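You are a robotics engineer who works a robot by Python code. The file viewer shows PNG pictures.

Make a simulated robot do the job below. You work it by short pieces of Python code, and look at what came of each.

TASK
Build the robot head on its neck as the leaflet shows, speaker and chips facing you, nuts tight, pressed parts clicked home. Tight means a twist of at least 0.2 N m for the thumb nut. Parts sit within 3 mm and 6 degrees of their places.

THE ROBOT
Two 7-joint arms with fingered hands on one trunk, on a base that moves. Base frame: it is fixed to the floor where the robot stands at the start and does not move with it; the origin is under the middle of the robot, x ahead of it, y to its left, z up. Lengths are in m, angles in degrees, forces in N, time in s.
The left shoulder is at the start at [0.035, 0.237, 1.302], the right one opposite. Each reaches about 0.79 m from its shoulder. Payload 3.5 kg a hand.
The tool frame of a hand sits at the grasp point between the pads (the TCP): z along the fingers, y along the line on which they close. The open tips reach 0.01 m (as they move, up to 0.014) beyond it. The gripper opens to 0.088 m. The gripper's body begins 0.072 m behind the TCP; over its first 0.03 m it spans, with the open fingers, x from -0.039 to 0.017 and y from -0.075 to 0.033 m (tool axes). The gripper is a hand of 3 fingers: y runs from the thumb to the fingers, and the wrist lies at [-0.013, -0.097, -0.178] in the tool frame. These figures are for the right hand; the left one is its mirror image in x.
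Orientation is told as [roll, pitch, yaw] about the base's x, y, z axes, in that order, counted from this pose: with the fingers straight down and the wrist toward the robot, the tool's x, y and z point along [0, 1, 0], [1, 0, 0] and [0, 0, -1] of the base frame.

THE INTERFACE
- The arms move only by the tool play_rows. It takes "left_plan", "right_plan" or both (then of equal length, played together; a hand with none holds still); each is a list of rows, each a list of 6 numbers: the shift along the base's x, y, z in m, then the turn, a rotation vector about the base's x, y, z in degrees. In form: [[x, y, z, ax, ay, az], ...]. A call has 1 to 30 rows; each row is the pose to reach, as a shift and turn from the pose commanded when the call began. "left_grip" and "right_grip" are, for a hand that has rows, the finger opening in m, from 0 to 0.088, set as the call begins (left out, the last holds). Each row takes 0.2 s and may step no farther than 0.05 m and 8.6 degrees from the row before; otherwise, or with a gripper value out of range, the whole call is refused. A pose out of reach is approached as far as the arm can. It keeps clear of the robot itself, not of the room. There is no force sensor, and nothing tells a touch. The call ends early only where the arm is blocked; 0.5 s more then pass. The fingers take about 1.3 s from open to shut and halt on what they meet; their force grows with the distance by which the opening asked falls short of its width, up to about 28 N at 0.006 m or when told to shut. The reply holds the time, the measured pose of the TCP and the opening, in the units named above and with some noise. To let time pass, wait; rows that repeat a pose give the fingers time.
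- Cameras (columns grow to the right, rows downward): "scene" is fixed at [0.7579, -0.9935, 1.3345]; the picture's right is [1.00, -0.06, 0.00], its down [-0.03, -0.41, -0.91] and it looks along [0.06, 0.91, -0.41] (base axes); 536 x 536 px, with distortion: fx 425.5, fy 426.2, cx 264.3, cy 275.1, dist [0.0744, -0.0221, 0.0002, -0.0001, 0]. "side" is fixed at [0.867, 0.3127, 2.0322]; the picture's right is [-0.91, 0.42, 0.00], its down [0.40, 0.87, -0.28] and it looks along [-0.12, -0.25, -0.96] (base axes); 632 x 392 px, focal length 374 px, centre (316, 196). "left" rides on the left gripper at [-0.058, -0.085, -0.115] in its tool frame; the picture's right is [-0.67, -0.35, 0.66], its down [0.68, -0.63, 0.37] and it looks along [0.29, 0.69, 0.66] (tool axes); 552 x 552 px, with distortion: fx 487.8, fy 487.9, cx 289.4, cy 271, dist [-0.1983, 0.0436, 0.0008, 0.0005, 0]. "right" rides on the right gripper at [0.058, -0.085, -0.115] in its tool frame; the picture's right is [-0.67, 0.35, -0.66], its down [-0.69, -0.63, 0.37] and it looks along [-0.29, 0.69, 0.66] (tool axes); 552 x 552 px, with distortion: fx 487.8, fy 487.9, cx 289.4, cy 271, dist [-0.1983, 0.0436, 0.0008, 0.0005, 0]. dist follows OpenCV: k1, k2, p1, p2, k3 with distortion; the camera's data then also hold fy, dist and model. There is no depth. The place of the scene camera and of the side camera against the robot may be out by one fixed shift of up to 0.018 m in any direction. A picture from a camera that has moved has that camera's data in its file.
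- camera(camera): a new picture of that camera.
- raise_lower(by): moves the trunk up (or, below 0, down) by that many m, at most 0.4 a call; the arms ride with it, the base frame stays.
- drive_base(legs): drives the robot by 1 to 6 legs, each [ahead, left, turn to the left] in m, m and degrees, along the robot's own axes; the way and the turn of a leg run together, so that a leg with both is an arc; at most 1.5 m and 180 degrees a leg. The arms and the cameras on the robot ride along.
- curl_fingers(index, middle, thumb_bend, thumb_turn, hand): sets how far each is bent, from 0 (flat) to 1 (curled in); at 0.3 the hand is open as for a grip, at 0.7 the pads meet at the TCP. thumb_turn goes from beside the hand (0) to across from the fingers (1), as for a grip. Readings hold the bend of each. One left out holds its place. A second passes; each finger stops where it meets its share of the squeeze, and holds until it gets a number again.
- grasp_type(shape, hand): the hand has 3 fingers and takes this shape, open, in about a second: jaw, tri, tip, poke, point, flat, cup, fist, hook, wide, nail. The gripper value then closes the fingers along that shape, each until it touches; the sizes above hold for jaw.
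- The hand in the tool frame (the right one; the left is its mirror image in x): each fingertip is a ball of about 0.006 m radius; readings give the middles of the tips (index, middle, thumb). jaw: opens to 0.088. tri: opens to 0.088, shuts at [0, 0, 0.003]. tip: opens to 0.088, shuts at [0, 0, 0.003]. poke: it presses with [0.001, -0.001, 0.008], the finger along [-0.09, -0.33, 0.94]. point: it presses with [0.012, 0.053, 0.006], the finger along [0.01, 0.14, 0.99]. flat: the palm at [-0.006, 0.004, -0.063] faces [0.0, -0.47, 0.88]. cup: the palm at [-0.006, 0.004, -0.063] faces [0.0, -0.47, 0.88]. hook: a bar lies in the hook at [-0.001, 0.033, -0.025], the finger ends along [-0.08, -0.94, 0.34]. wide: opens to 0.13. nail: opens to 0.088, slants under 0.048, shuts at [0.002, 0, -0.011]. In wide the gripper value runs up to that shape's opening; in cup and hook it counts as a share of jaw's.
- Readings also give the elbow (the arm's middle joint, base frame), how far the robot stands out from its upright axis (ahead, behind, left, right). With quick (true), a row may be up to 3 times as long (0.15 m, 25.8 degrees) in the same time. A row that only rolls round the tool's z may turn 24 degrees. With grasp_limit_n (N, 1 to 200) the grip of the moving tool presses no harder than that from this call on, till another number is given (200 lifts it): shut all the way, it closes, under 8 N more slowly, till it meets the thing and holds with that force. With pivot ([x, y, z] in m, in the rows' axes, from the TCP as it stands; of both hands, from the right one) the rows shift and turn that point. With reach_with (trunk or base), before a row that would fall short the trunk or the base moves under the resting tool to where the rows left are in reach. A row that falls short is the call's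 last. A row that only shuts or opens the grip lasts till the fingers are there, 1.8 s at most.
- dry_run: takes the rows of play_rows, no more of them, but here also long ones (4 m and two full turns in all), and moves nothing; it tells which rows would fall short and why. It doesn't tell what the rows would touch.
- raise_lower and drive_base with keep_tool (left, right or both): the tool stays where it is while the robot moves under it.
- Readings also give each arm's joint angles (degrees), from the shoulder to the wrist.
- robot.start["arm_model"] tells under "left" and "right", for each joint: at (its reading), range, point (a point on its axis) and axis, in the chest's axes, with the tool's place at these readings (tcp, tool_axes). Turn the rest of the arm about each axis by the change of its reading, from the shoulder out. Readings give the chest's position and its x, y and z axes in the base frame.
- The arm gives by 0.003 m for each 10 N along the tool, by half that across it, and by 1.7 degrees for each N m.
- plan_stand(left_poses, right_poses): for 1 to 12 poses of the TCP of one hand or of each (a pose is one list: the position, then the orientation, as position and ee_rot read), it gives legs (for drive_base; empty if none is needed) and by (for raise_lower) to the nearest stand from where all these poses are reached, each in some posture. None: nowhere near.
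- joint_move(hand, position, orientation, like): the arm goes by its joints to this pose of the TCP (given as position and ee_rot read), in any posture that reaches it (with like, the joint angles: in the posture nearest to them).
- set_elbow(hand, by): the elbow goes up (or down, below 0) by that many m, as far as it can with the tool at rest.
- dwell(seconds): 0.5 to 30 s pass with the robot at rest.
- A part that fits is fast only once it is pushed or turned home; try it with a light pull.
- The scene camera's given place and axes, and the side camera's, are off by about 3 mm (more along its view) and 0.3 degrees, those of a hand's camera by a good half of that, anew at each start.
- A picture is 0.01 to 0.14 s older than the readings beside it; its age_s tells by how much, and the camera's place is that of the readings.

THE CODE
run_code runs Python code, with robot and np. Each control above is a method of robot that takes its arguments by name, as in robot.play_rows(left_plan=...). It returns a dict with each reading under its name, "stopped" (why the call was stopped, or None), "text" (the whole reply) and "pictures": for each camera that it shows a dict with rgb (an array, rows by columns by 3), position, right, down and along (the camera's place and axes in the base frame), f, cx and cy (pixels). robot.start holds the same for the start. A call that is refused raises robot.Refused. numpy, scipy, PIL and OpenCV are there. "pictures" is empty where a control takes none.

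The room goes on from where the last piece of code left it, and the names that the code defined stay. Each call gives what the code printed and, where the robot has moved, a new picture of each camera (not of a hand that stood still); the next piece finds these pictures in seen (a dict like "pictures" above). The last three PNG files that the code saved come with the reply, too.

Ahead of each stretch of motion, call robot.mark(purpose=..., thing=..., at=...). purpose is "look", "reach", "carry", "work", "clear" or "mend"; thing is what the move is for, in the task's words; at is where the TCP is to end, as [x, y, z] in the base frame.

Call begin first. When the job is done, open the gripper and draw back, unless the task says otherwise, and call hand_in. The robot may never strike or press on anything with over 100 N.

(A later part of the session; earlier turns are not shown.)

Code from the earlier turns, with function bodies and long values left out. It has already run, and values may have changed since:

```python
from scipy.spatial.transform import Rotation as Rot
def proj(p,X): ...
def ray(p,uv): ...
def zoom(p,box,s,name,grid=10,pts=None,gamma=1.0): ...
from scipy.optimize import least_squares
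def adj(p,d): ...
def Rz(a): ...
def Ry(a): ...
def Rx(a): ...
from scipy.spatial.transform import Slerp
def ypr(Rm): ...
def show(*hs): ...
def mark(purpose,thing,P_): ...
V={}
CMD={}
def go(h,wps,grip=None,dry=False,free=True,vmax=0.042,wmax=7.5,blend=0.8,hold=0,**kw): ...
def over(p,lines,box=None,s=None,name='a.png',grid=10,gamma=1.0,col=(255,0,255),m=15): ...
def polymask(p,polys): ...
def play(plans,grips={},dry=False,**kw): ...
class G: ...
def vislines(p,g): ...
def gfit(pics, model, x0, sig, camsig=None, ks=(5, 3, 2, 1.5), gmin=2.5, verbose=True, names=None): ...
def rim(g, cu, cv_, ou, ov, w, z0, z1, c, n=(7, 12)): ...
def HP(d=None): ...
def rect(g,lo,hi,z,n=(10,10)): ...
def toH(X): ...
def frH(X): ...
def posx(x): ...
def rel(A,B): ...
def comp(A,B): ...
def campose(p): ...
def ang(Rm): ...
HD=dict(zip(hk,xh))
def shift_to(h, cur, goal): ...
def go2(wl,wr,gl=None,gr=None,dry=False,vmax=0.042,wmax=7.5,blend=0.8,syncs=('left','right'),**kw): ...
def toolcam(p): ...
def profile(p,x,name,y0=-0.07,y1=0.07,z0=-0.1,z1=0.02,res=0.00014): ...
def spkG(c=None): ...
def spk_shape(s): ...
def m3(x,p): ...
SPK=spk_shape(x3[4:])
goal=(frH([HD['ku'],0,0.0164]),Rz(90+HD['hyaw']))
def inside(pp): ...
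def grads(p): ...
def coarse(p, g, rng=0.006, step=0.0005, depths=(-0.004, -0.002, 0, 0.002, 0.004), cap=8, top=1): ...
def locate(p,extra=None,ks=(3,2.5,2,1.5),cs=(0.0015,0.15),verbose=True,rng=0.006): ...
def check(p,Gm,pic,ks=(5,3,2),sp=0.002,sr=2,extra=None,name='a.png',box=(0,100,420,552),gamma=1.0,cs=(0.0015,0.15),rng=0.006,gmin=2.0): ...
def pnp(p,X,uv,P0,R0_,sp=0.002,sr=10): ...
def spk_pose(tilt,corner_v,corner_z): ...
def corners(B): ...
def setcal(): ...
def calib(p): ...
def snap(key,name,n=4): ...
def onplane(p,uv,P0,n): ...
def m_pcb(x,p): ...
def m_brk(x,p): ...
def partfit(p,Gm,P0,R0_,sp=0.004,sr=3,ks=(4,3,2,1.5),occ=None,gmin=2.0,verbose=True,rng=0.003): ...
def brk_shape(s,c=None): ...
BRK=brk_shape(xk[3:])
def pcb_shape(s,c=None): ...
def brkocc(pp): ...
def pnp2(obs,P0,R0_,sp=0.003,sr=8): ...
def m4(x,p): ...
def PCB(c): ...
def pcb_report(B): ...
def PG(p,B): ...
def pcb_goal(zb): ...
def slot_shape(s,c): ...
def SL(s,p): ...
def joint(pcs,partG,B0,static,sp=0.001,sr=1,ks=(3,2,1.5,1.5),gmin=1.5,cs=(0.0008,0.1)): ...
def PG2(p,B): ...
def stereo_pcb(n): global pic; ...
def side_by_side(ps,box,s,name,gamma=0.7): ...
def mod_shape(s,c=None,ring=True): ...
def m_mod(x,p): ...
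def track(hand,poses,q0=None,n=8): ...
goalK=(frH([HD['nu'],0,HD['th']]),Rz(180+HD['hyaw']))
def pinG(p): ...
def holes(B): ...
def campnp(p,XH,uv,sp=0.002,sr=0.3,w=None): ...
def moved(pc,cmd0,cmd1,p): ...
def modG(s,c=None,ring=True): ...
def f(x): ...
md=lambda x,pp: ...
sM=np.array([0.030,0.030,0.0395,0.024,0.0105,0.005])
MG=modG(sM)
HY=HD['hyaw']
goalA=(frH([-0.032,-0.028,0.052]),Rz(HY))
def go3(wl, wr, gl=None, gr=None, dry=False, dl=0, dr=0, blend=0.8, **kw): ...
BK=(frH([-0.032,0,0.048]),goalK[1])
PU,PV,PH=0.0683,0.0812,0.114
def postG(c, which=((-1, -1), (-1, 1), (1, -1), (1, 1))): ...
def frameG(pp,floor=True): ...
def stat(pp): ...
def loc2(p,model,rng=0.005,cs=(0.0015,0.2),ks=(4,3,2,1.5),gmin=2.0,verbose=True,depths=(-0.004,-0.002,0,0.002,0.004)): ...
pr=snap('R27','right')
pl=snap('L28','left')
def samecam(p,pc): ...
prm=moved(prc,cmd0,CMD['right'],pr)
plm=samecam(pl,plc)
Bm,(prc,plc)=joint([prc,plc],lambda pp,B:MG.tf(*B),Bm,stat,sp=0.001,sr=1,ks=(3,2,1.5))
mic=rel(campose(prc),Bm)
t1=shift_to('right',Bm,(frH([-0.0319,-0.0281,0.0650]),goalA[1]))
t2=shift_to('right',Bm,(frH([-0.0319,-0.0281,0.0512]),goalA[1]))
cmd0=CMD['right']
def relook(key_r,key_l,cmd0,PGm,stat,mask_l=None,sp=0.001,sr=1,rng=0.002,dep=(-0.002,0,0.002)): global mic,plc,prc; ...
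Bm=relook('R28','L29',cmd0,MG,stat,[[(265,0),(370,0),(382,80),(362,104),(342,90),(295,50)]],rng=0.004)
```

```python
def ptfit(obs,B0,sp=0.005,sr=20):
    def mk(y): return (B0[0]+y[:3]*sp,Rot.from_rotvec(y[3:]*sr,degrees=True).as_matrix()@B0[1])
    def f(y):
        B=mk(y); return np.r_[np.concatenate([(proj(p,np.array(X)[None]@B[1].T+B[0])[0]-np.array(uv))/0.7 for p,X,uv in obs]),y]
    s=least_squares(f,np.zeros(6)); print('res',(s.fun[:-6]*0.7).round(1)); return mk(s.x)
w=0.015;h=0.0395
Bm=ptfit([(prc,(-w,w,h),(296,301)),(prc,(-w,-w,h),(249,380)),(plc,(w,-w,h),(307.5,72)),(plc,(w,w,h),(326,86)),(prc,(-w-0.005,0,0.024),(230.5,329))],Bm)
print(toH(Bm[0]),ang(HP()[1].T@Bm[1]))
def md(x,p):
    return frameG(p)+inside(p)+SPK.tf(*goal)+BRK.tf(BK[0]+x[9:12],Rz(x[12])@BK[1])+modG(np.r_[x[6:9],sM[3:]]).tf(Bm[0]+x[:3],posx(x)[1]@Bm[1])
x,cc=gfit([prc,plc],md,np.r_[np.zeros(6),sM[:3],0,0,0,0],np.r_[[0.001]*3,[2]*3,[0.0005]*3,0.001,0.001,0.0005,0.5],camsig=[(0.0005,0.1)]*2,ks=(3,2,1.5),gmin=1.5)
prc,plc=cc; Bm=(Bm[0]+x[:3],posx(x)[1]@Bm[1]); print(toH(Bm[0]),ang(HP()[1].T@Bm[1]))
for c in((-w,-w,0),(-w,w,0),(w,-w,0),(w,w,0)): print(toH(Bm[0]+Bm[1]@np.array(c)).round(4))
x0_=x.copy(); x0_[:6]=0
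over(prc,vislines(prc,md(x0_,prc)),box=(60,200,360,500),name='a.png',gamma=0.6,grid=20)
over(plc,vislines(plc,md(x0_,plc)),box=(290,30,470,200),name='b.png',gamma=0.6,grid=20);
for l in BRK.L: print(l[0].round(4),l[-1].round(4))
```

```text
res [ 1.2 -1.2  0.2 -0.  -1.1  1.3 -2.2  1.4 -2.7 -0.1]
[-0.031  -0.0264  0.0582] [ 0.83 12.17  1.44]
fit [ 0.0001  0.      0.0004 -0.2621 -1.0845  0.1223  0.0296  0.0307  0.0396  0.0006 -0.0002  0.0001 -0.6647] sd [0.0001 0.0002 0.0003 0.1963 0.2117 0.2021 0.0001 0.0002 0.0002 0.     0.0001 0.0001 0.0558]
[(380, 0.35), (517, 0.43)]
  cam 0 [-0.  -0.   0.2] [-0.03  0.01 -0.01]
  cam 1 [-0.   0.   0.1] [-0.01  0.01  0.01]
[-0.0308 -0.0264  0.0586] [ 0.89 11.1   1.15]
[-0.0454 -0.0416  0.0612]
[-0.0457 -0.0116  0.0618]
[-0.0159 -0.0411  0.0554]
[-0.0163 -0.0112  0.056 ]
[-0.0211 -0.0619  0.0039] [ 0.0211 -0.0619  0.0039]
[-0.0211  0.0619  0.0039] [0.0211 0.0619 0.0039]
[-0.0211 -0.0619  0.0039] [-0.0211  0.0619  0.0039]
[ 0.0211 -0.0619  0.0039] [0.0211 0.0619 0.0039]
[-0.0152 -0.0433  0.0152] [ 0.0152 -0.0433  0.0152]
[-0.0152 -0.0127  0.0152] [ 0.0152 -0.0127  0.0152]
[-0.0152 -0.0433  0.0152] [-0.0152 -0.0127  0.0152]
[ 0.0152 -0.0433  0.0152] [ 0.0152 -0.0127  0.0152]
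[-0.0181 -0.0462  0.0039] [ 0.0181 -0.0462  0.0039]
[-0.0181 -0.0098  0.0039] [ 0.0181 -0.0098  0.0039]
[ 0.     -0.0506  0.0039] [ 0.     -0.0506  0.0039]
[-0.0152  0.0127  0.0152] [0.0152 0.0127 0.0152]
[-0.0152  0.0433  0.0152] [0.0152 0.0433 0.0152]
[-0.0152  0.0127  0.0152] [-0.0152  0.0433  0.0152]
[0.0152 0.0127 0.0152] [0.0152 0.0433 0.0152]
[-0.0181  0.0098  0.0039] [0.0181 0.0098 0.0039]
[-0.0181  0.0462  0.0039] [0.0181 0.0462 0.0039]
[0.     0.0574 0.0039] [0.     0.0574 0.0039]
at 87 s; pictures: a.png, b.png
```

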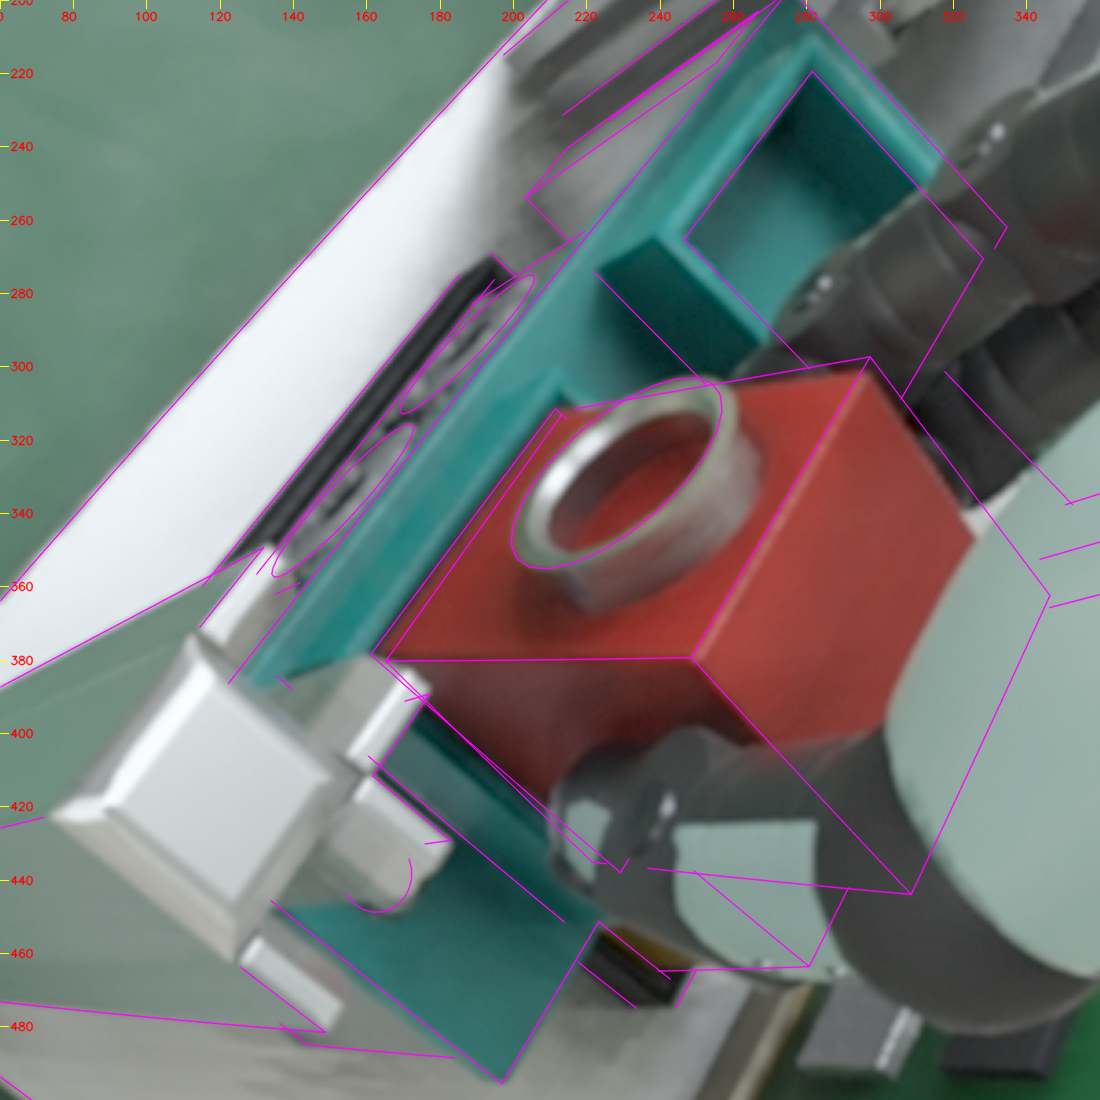

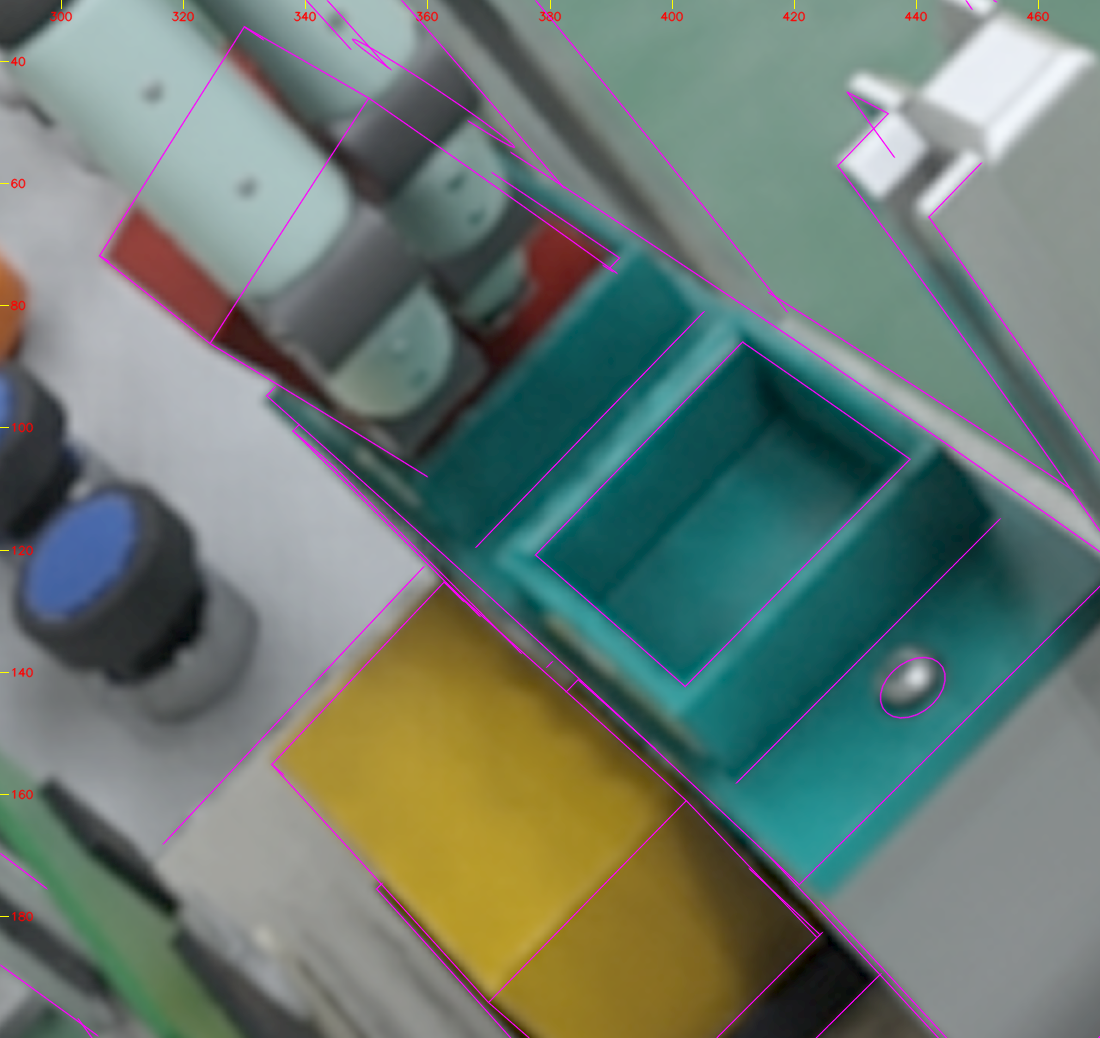

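```python
Bm_=ptfit([(prc,(-w,w,h),(296,301)),(prc,(-w,-w,h),(249,380)),(plc,(w,-w,h),(307.5,72)),(plc,(w,w,h),(326,86)),(prc,(-w-0.005,0,0.024),(230.5,329)),(prc,(-w,-w,0),(163,380))],Bm)
print(toH(Bm_[0]),ang(HP()[1].T@Bm_[1]))
Bm=(0.5*(Bm[0]+Bm_[0]),Slerp([0,1],Rot.from_matrix([Bm[1],Bm_[1]]))(0.5).as_matrix())
mic=rel(campose(prc),Bm)
Cf=(prc['position']-np.array([1.3,0.9,5.0])/1000, campose(prc)[1]@Rot.from_rotvec([-0.39,0.34,0.11],degrees=True).as_matrix().T)
Bfree=comp(Cf,mic); print('unloaded it would be at',toH(Bfree[0]),ang(HP()[1].T@Bfree[1]))
def pose_H(u,v,z,yaw=0,pitch=0,roll=0): return (frH([u,v,z]),Rz(HY+yaw)@Ry(pitch)@Rx(roll))
seq=[pose_H(-0.0311,-0.0277,0.0592,0,9.5),pose_H(-0.0312,-0.028,0.0603,-0.2,4.5),pose_H(-0.0313,-0.028,0.0610,-0.3,0.5)]
ps=[shift_to('right',Bfree,s) for s in seq]
for q in ps: print(q[0],ypr(q[1]))
mark('mend','first red module',ps[-1][0])
cmd0=CMD['right']; prc=dict(prc); prc['position']=Cf[0]; prc['right'],prc['down'],prc['along']=Cf[1].T
play({'right':ps}); show()
Bm=relook('R29','L30',cmd0,MG,stat,[[(255,0),(370,0),(376,72),(358,98),(336,86),(290,45)]],rng=0.003)
over(prc,vislines(prc,stat(prc)+MG.tf(*Bm)),box=(60,200,360,500),name='a.png',gamma=0.6,grid=20)
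over(plc,vislines(plc,stat(plc)+MG.tf(*Bm)),box=(290,10,430,150),name='b.png',gamma=0.6,grid=20);
```

```text
res [ 0.9 -0.9  0.6 -0.1 -1.3  0.9 -2.1  1.4 -3.2  0.1  0.4 -0.5]
[-0.0313 -0.0272  0.0584] [ 0.5  12.63  0.53]
unloaded it would be at [-0.0337 -0.0273  0.0532] [ 1.13 12.17  0.84]
[ 0.6256 -0.2175  0.9228] [90.7078  5.2782 -1.7289]
[ 0.6232 -0.2178  0.9239] [90.0449  5.2947 -6.7502]
[ 0.6213 -0.2178  0.9244] [ 89.5746   5.2789 -10.7673]
left [ 0.7159 -0.0147  0.9859] ypr [-90.    0.1  -0.2] open 0.0266 q [86.2, 63.2, -78.6, 86.7, 146.9, -71.0, -40.5] elb [0.489 0.243 1.204]
right [ 0.6227 -0.2161  0.9232] ypr [ 89.8   5.3 -11. ] open 0.0226 q [58.1, 41.9, -50.2, 115.2, 92.3, -84.6, 5.9] elb [ 0.499 -0.563  1.05 ]
t 87.7 base [ 0.1954 -0.1847] 0.6 chest [ 0.2051 -0.1847  1.1702]
right cam shift [-1.  -0.4 -1.3] in tool [ 1.2 -0.3  1.1] rot [ 0.17  0.35 -0.21] score 0.83
by the hand [-0.0319 -0.0275  0.0605] [-0.1   0.21  0.26]
left cam shift [-1.   0.6  0.2] in tool [-1.  -0.6 -0.2] rot [-0.04 -0.04  0.  ] score 0.85
fit [ 0.0007  0.0005 -0.0007 -0.7639 -0.3601  0.6132] sd [0.0001 0.0002 0.0003 0.4351 0.376  0.2728]
[(381, 0.34), (500, 0.47)]
  cam 0 [ 0.1 -0.1 -0.1] [ 0.04 -0.    0.02]
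  cam 1 [-0.  0.  0.] [-0. -0. -0.]
part in H [-0.0312 -0.027   0.0597] [ 0.52 -0.14 -0.5 ]
at 88 s; pictures: scene, right, side, a.png, b.png
```

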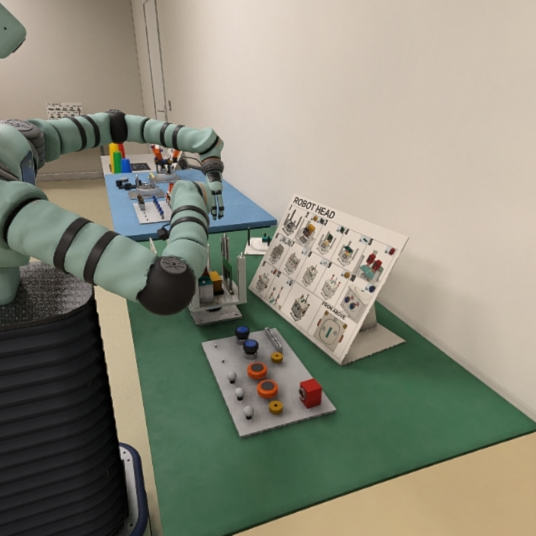

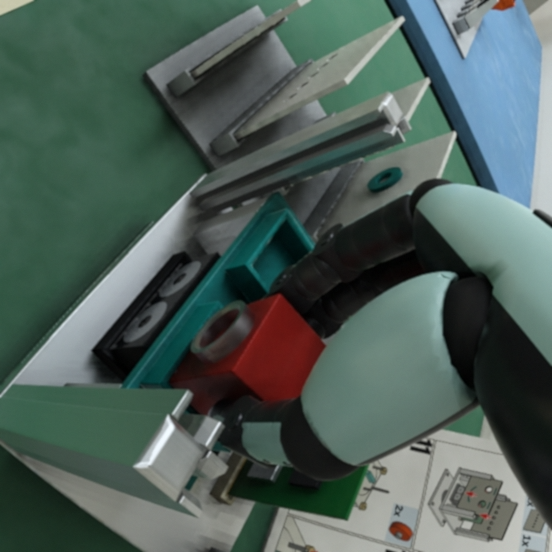

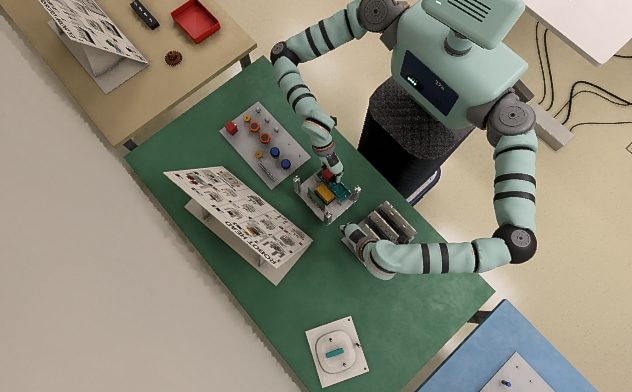

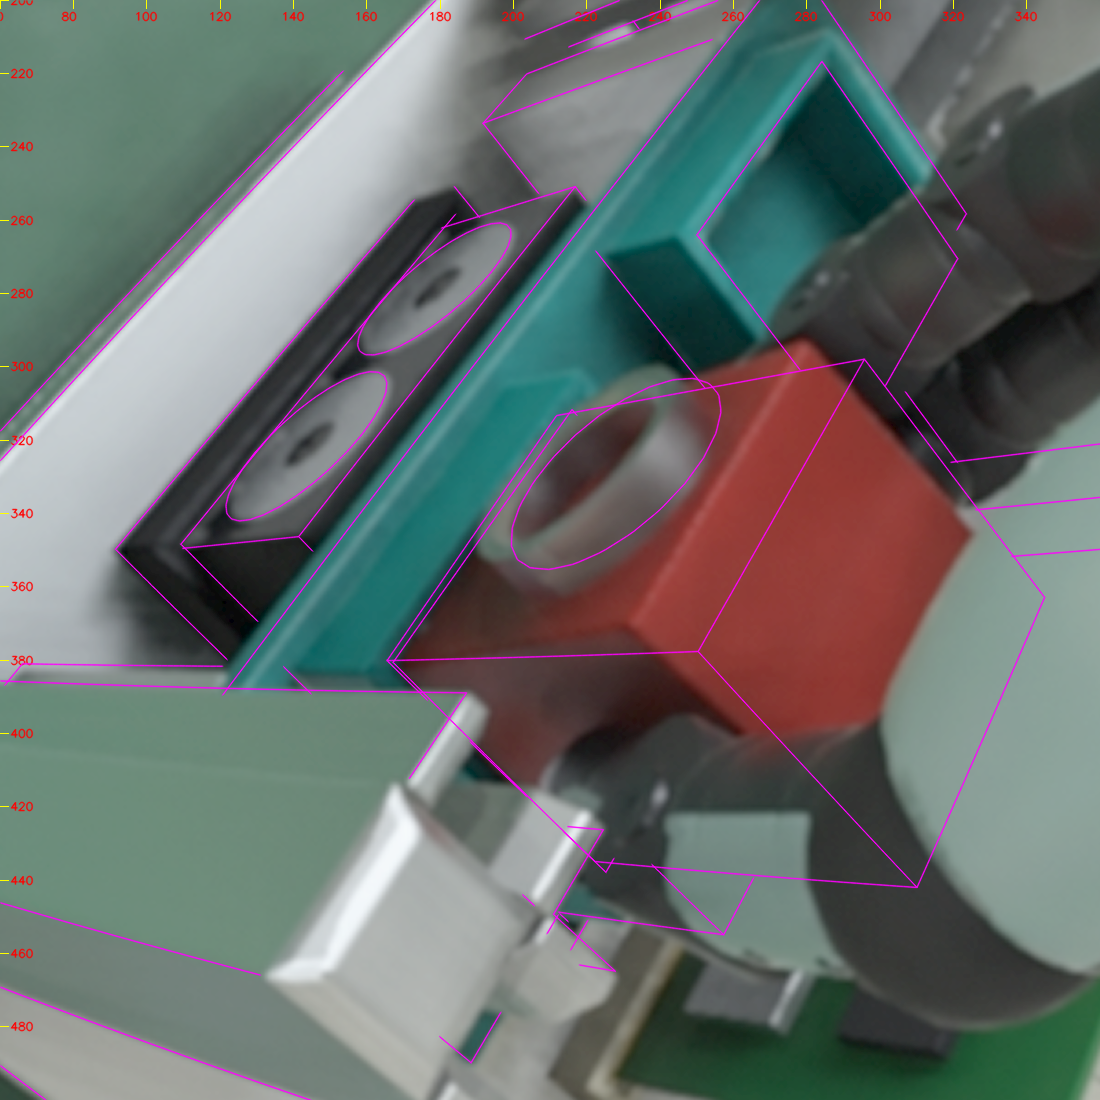

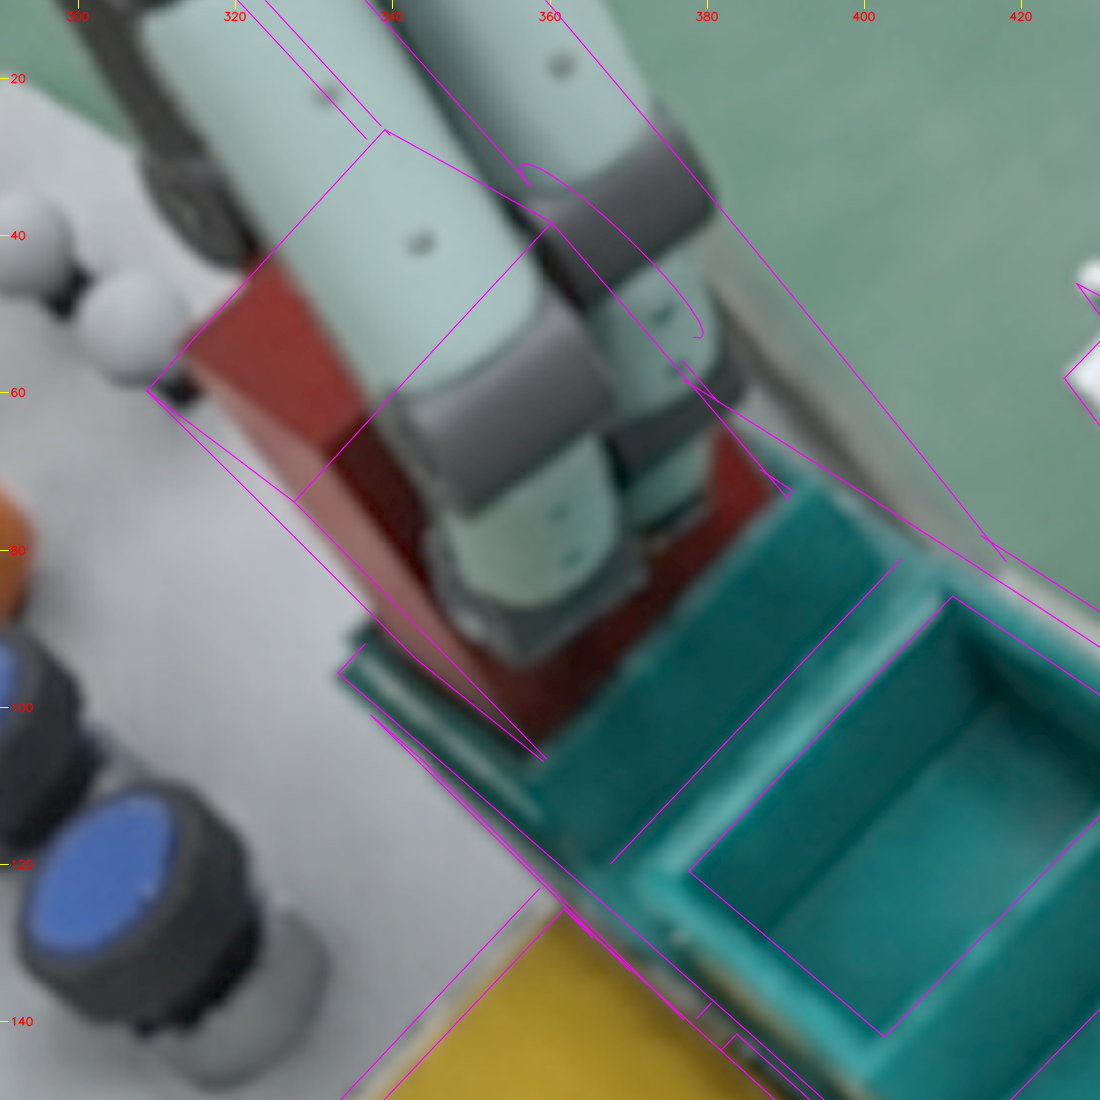

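```python
Bm=ptfit([(prc,(-w,w,h),(279,292.5)),(prc,(-w,-w,h),(231,371)),(plc,(w,-w,h),(313.3,54)),(plc,(w,w,h),(332,68)),(prc,(-w-0.005,0,0.024),(218,330.5))],Bm)
print(toH(Bm[0]),ang(HP()[1].T@Bm[1]))
BK=(frH([-0.0316,-0.0001,0.048]),Rz(-0.4)@goalK[1])
def md(x,p):
    return frameG(p)+inside(p)+SPK.tf(*goal)+BRK.tf(*BK)+modG(np.r_[x[6:9],sM[3:]]).tf(Bm[0]+x[:3],posx(x)[1]@Bm[1])
x,cc=gfit([prc,plc],md,np.r_[np.zeros(6),sM[:3]],np.r_[[0.001]*3,[2]*3,[0.0005]*3],camsig=[(0.0005,0.1)]*2,ks=(2.5,2,1.5),gmin=1.5)
prc,plc=cc; Bm=(Bm[0]+x[:3],posx(x)[1]@Bm[1]); print(toH(Bm[0]),ang(HP()[1].T@Bm[1]))
for c in((-w,-w,0),(-w,w,0),(w,-w,0),(w,w,0)): print(toH(Bm[0]+Bm[1]@np.array(c)).round(4))
x0_=x.copy(); x0_[:6]=0
over(prc,vislines(prc,md(x0_,prc)),box=(130,240,340,450),name='a.png',gamma=0.6,grid=20)
over(plc,vislines(plc,md(x0_,plc)),box=(290,20,420,140),name='b.png',gamma=0.6,grid=20);
zoom(prc,(140,280,260,420),8,'c.png',gamma=0.5);
```

```text
res [-0.6 -0.5  0.1 -0.4 -1.9  1.3 -1.6  0.  -0.7 -0.4]
[-0.0255 -0.0254  0.0588] [  1.28 -13.25   0.63]
fit [ 0.0009 -0.0002 -0.0012 -0.7568  0.2117 -0.3319  0.0306  0.0299  0.0395] sd [0.0001 0.0002 0.0002 0.3078 0.2032 0.2346 0.0002 0.0003 0.0003]
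[(395, 0.34), (523, 0.48)]
  cam 0 [ 0.  0. -0.] [-0.01  0.    0.02]
  cam 1 [-0.1 -0.   0.1] [0.   0.01 0.02]
[-0.0245 -0.0256  0.0576] [  1.13 -13.01  -0.14]
[-0.0388 -0.0408  0.0542]
[-0.0394 -0.0108  0.0541]
[-0.0096 -0.0403  0.061 ]
[-0.0102 -0.0103  0.0609]
at 88 s; pictures: a.png, b.png, c.png
```

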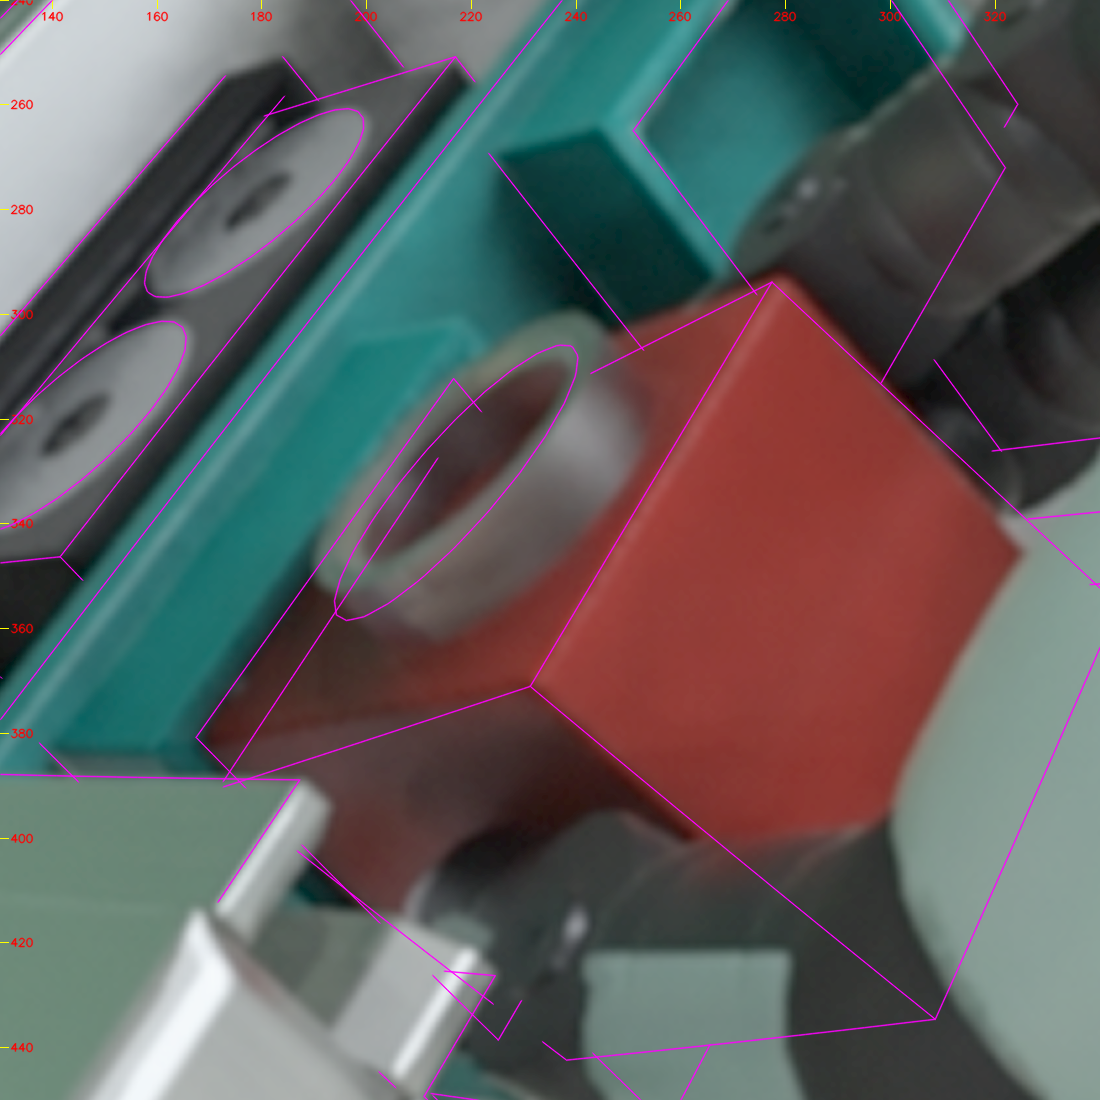

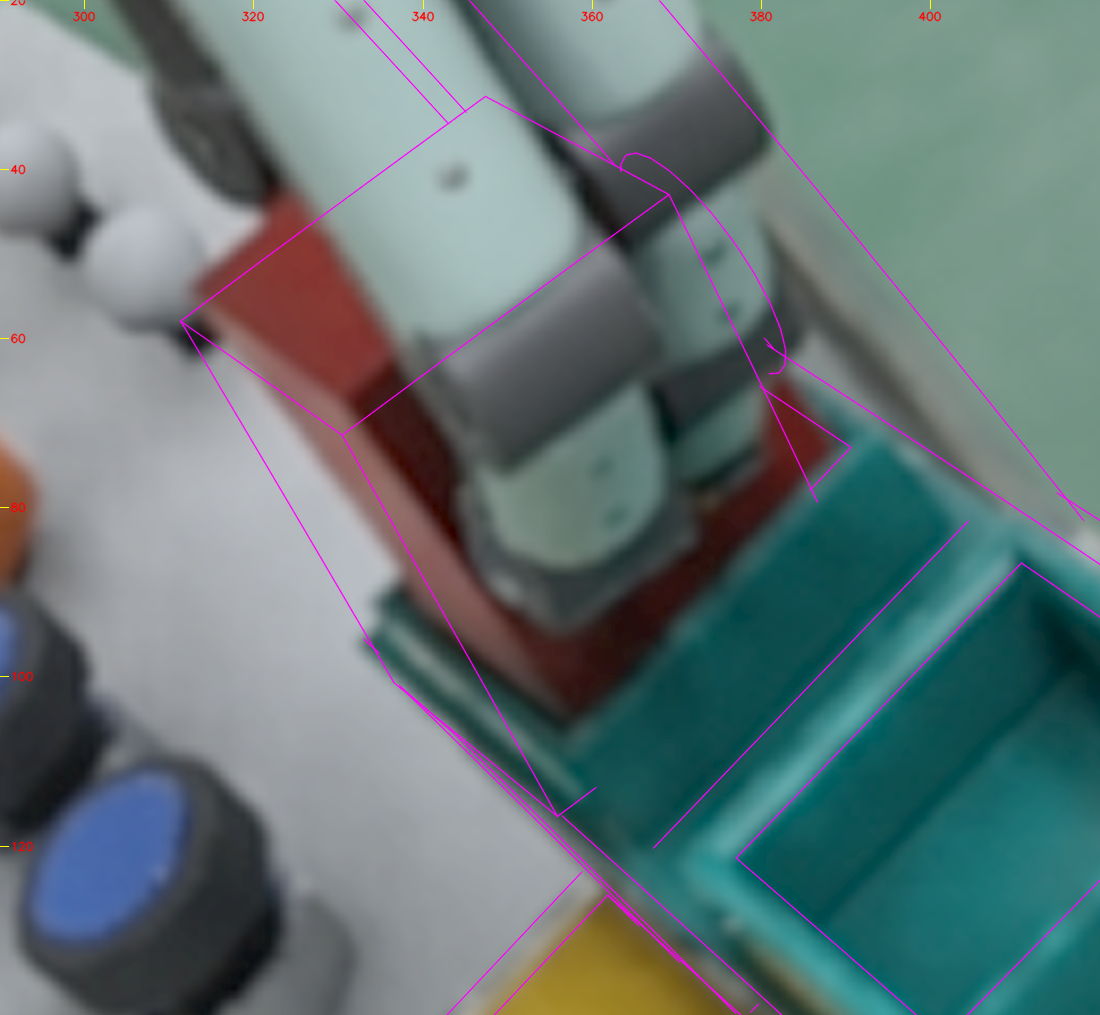

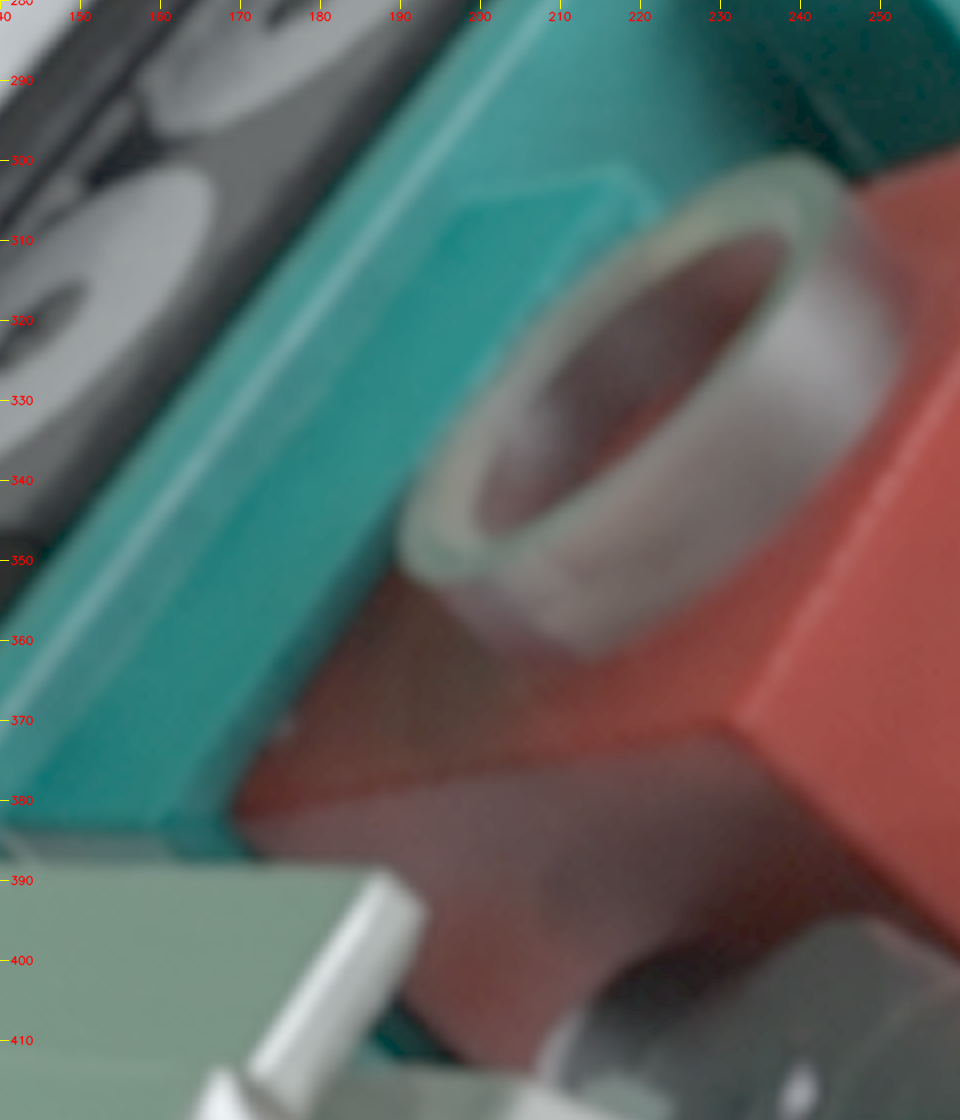

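```python
def linefit(pts,lines,B0,shape0,ssig,sp=0.005,sr=20,verbose=True):
    # pts: (pic, X(shape), uv) ; lines: (pic, X0(shape), X1(shape), uv)
    shape0=np.array(shape0,float); ssig=np.array(ssig,float)
    def mk(y): return (B0[0]+y[:3]*sp,Rot.from_rotvec(y[3:6]*sr,degrees=True).as_matrix()@B0[1]),shape0+y[6:]*ssig
    def f(y):
        B,s=mk(y); r=[]
        for p,X,uv in pts: r+=list(proj(p,np.array(X(s))[None]@B[1].T+B[0])[0]-np.array(uv))
        for p,X0,X1,uv in lines:
            a=B[1]@np.array(X0(s))+B[0]; b=B[1]@np.array(X1(s))+B[0]
            n=np.cross(a-p['position'],b-p['position']); n/=np.linalg.norm(n); r.append(488*(ray(p,[uv])[0]@n))
        return np.r_[np.array(r)/0.6,y]
    s=least_squares(f,np.zeros(6+len(shape0))); 
    if verbose: print('res',(s.fun[:-len(s.x)]*0.6).round(1))
    return mk(s.x)
def C(a,b,c): return lambda s:(a*s[0]/2,b*s[1]/2,c*s[2])
pts=[(prc,C(-1,1,1),(279,292.5)),(prc,C(-1,-1,1),(231,371)),(plc,C(1,-1,1),(313.3,54)),(plc,C(1,1,1),(332,68))]
lines=[(prc,C(-1,-1,0),C(-1,-1,1),(170,382.5)),(prc,C(-1,1,0),C(-1,1,1),(248,303)),(prc,C(-1,-1,1),C(1,-1,1),(262,400.5)),(prc,C(-1,1,1),C(1,1,1),(325,345)),
       (plc,C(1,-1,0),C(1,-1,1),(337,88)),(plc,C(1,1,0),C(1,1,1),(356,102)),(plc,C(1,-1,1),C(-1,-1,1),(324,42.5)),(plc,C(-1,1,0),C(-1,1,1),(386,69))]
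Bm,s_=linefit(pts,lines,pose_H(-0.031,-0.028,0.06,0,-5),[0.03,0.03,0.0395],[0.001,0.001,0.0001])
print(toH(Bm[0]),ang(HP()[1].T@Bm[1]),s_)
for c in((-1,-1,0),(-1,1,0),(1,-1,0),(1,1,0)): print(toH(Bm[0]+Bm[1]@np.array(C(*c)(s_))).round(4))
g=modG(np.r_[s_,sM[3:]]).tf(*Bm)
over(prc,vislines(prc,g)+BRK.tf(*BK).L,box=(130,240,340,450),name='a.png',gamma=0.6,grid=20)
over(plc,vislines(plc,g)+BRK.tf(*BK).L,box=(290,20,420,140),name='b.png',gamma=0.6,grid=20);
```

```text
res [-0.3  0.1 -0.1 -0.2 -0.8 -0.2 -0.4  0.3 -0.2 -0.5 -0.1  0.6 -0.9 -0.1 -0.8 -0.6]
[-0.0308 -0.0286  0.0583] [-0.   -6.92 -1.18] [0.0296 0.0301 0.0395]
[-0.0455 -0.0436  0.0568]
[-0.0454 -0.0135  0.0562]
[-0.0162 -0.0436  0.0603]
[-0.0161 -0.0135  0.0597]
at 88 s; pictures: a.png, b.png
```

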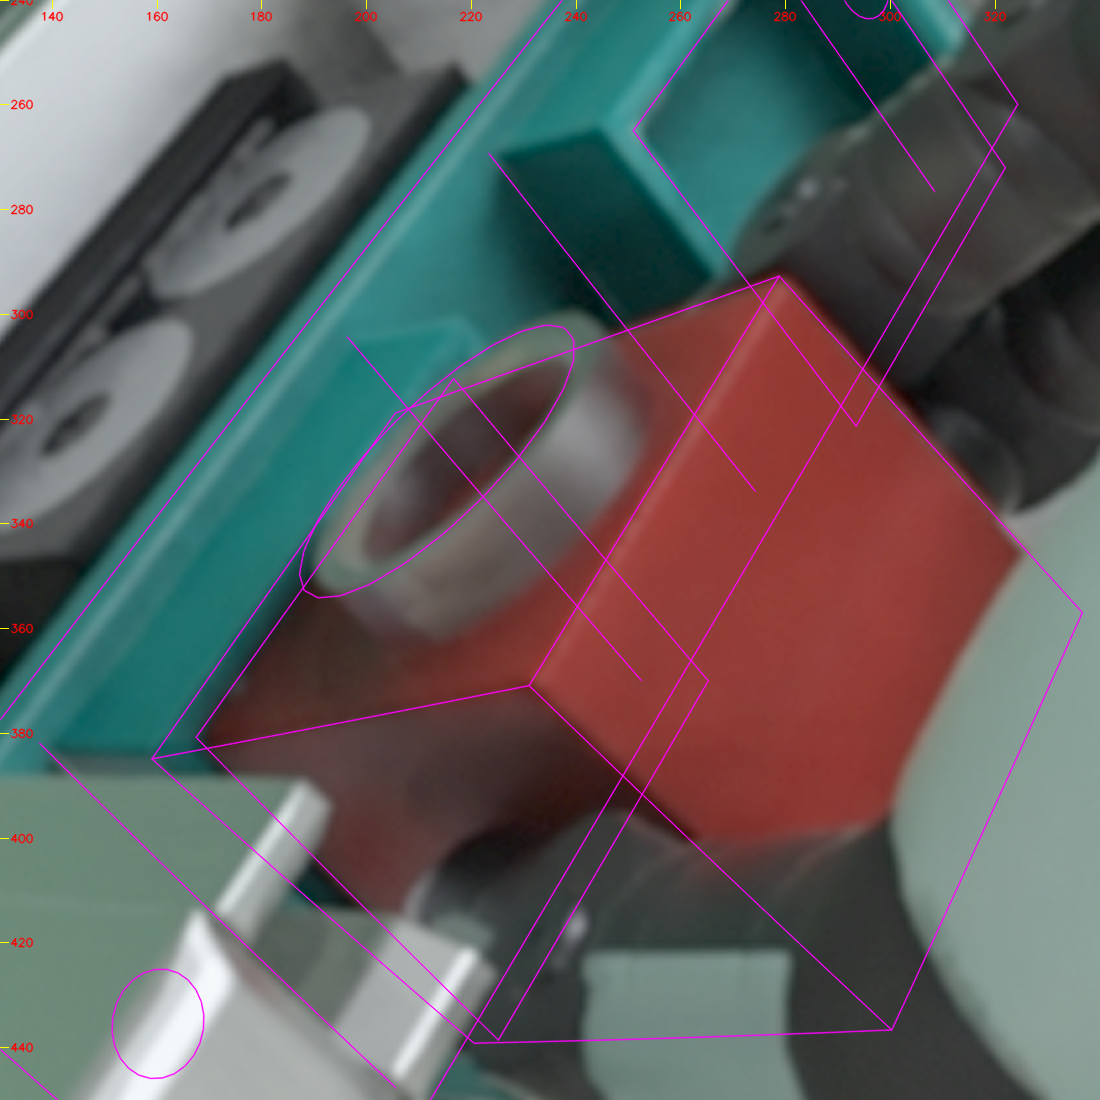

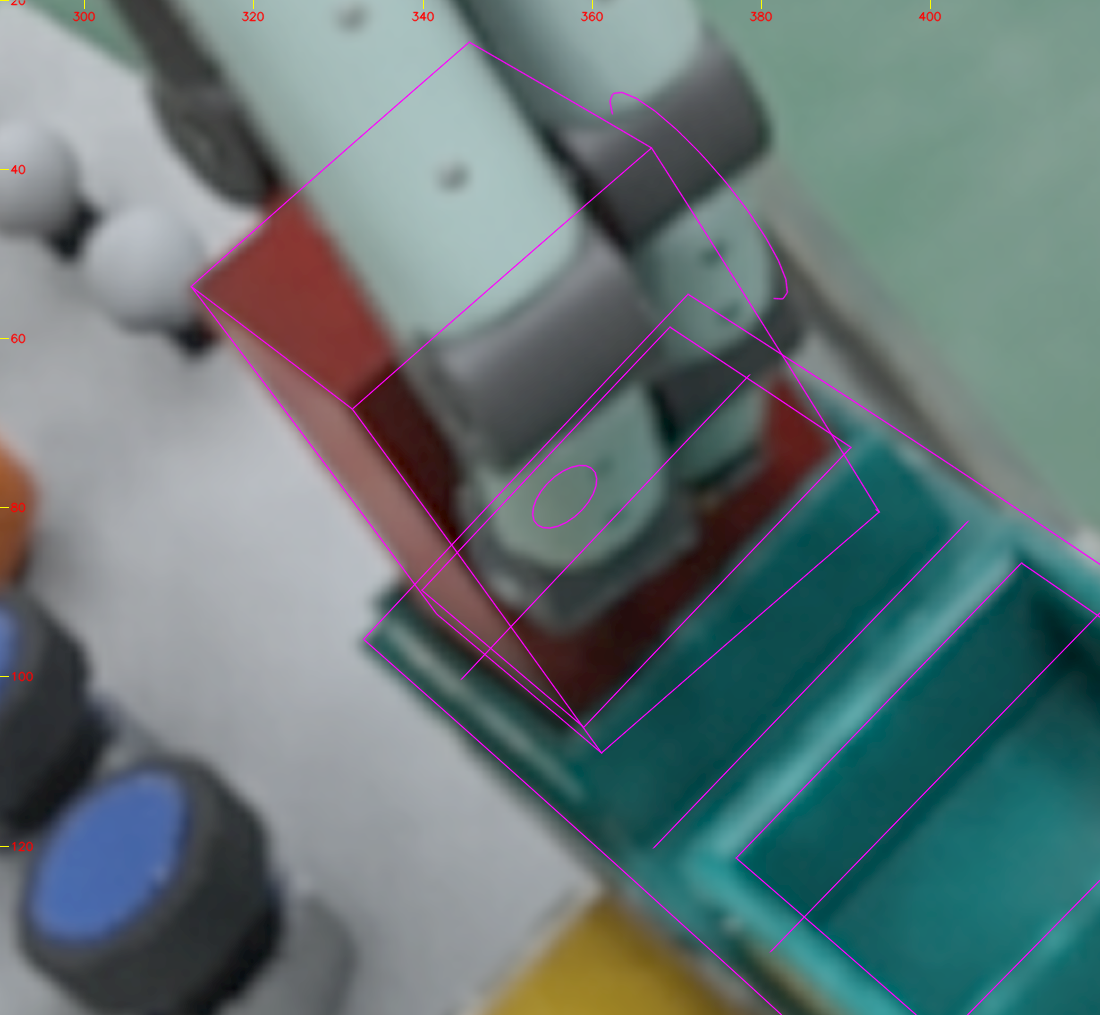

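```python
mic=rel(campose(prc),Bm)
seq=[pose_H(-0.0312,-0.0283,0.0580,-0.2,-2.5,-0.5),pose_H(-0.0314,-0.0282,0.0568,-0.3,0.8),pose_H(-0.0315,-0.0281,0.0545,-0.3,1.2),pose_H(-0.0315,-0.0281,0.0517,-0.3,1.2)]
ps=[shift_to('right',Bm,s) for s in seq]
cmd0=CMD['right']
play({'right':ps}); show()
pr=snap('R30','right'); pl=snap('L31','left')
prm=moved(prc,cmd0,CMD['right'],pr); plc=samecam(pl,plc)
prc=loc2(prm,lambda pp:stat(pp)+MG.tf(*comp(campose(pp),mic)).only_occ(),rng=0.003,depths=(-0.002,0,0.002))
g=MG.tf(*pose_H(-0.0316,-0.0281,0.052,-0.3))
over(prc,vislines(prc,g+stat(prc)),box=(100,230,340,470),name='a.png',gamma=0.6,grid=20)
over(plc,vislines(plc,g+stat(plc)),box=(290,20,420,140),name='b.png',gamma=0.6,grid=20);
```

```text
left [ 0.7162 -0.015   0.986 ] ypr [-90.    0.1  -0.2] open 0.0266 q [86.2, 63.3, -78.6, 86.8, 146.8, -71.0, -40.5] elb [0.489 0.243 1.206]
right [ 0.6253 -0.2153  0.9176] ypr [90.1  4.1 -2.5] open 0.0229 q [59.2, 41.1, -50.1, 108.4, 101.7, -84.5, 2.7] elb [ 0.505 -0.555  1.05 ]
t 88.8 base [ 0.1955 -0.1846] 0.6 chest [ 0.2054 -0.185   1.1702]
right cam shift [0.4 0.3 1.2] in tool [-0.5  0.3 -1.2] rot [-0.05 -0.19  0.32] score 0.84
at 89 s; pictures: scene, right, side, a.png, b.png
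```

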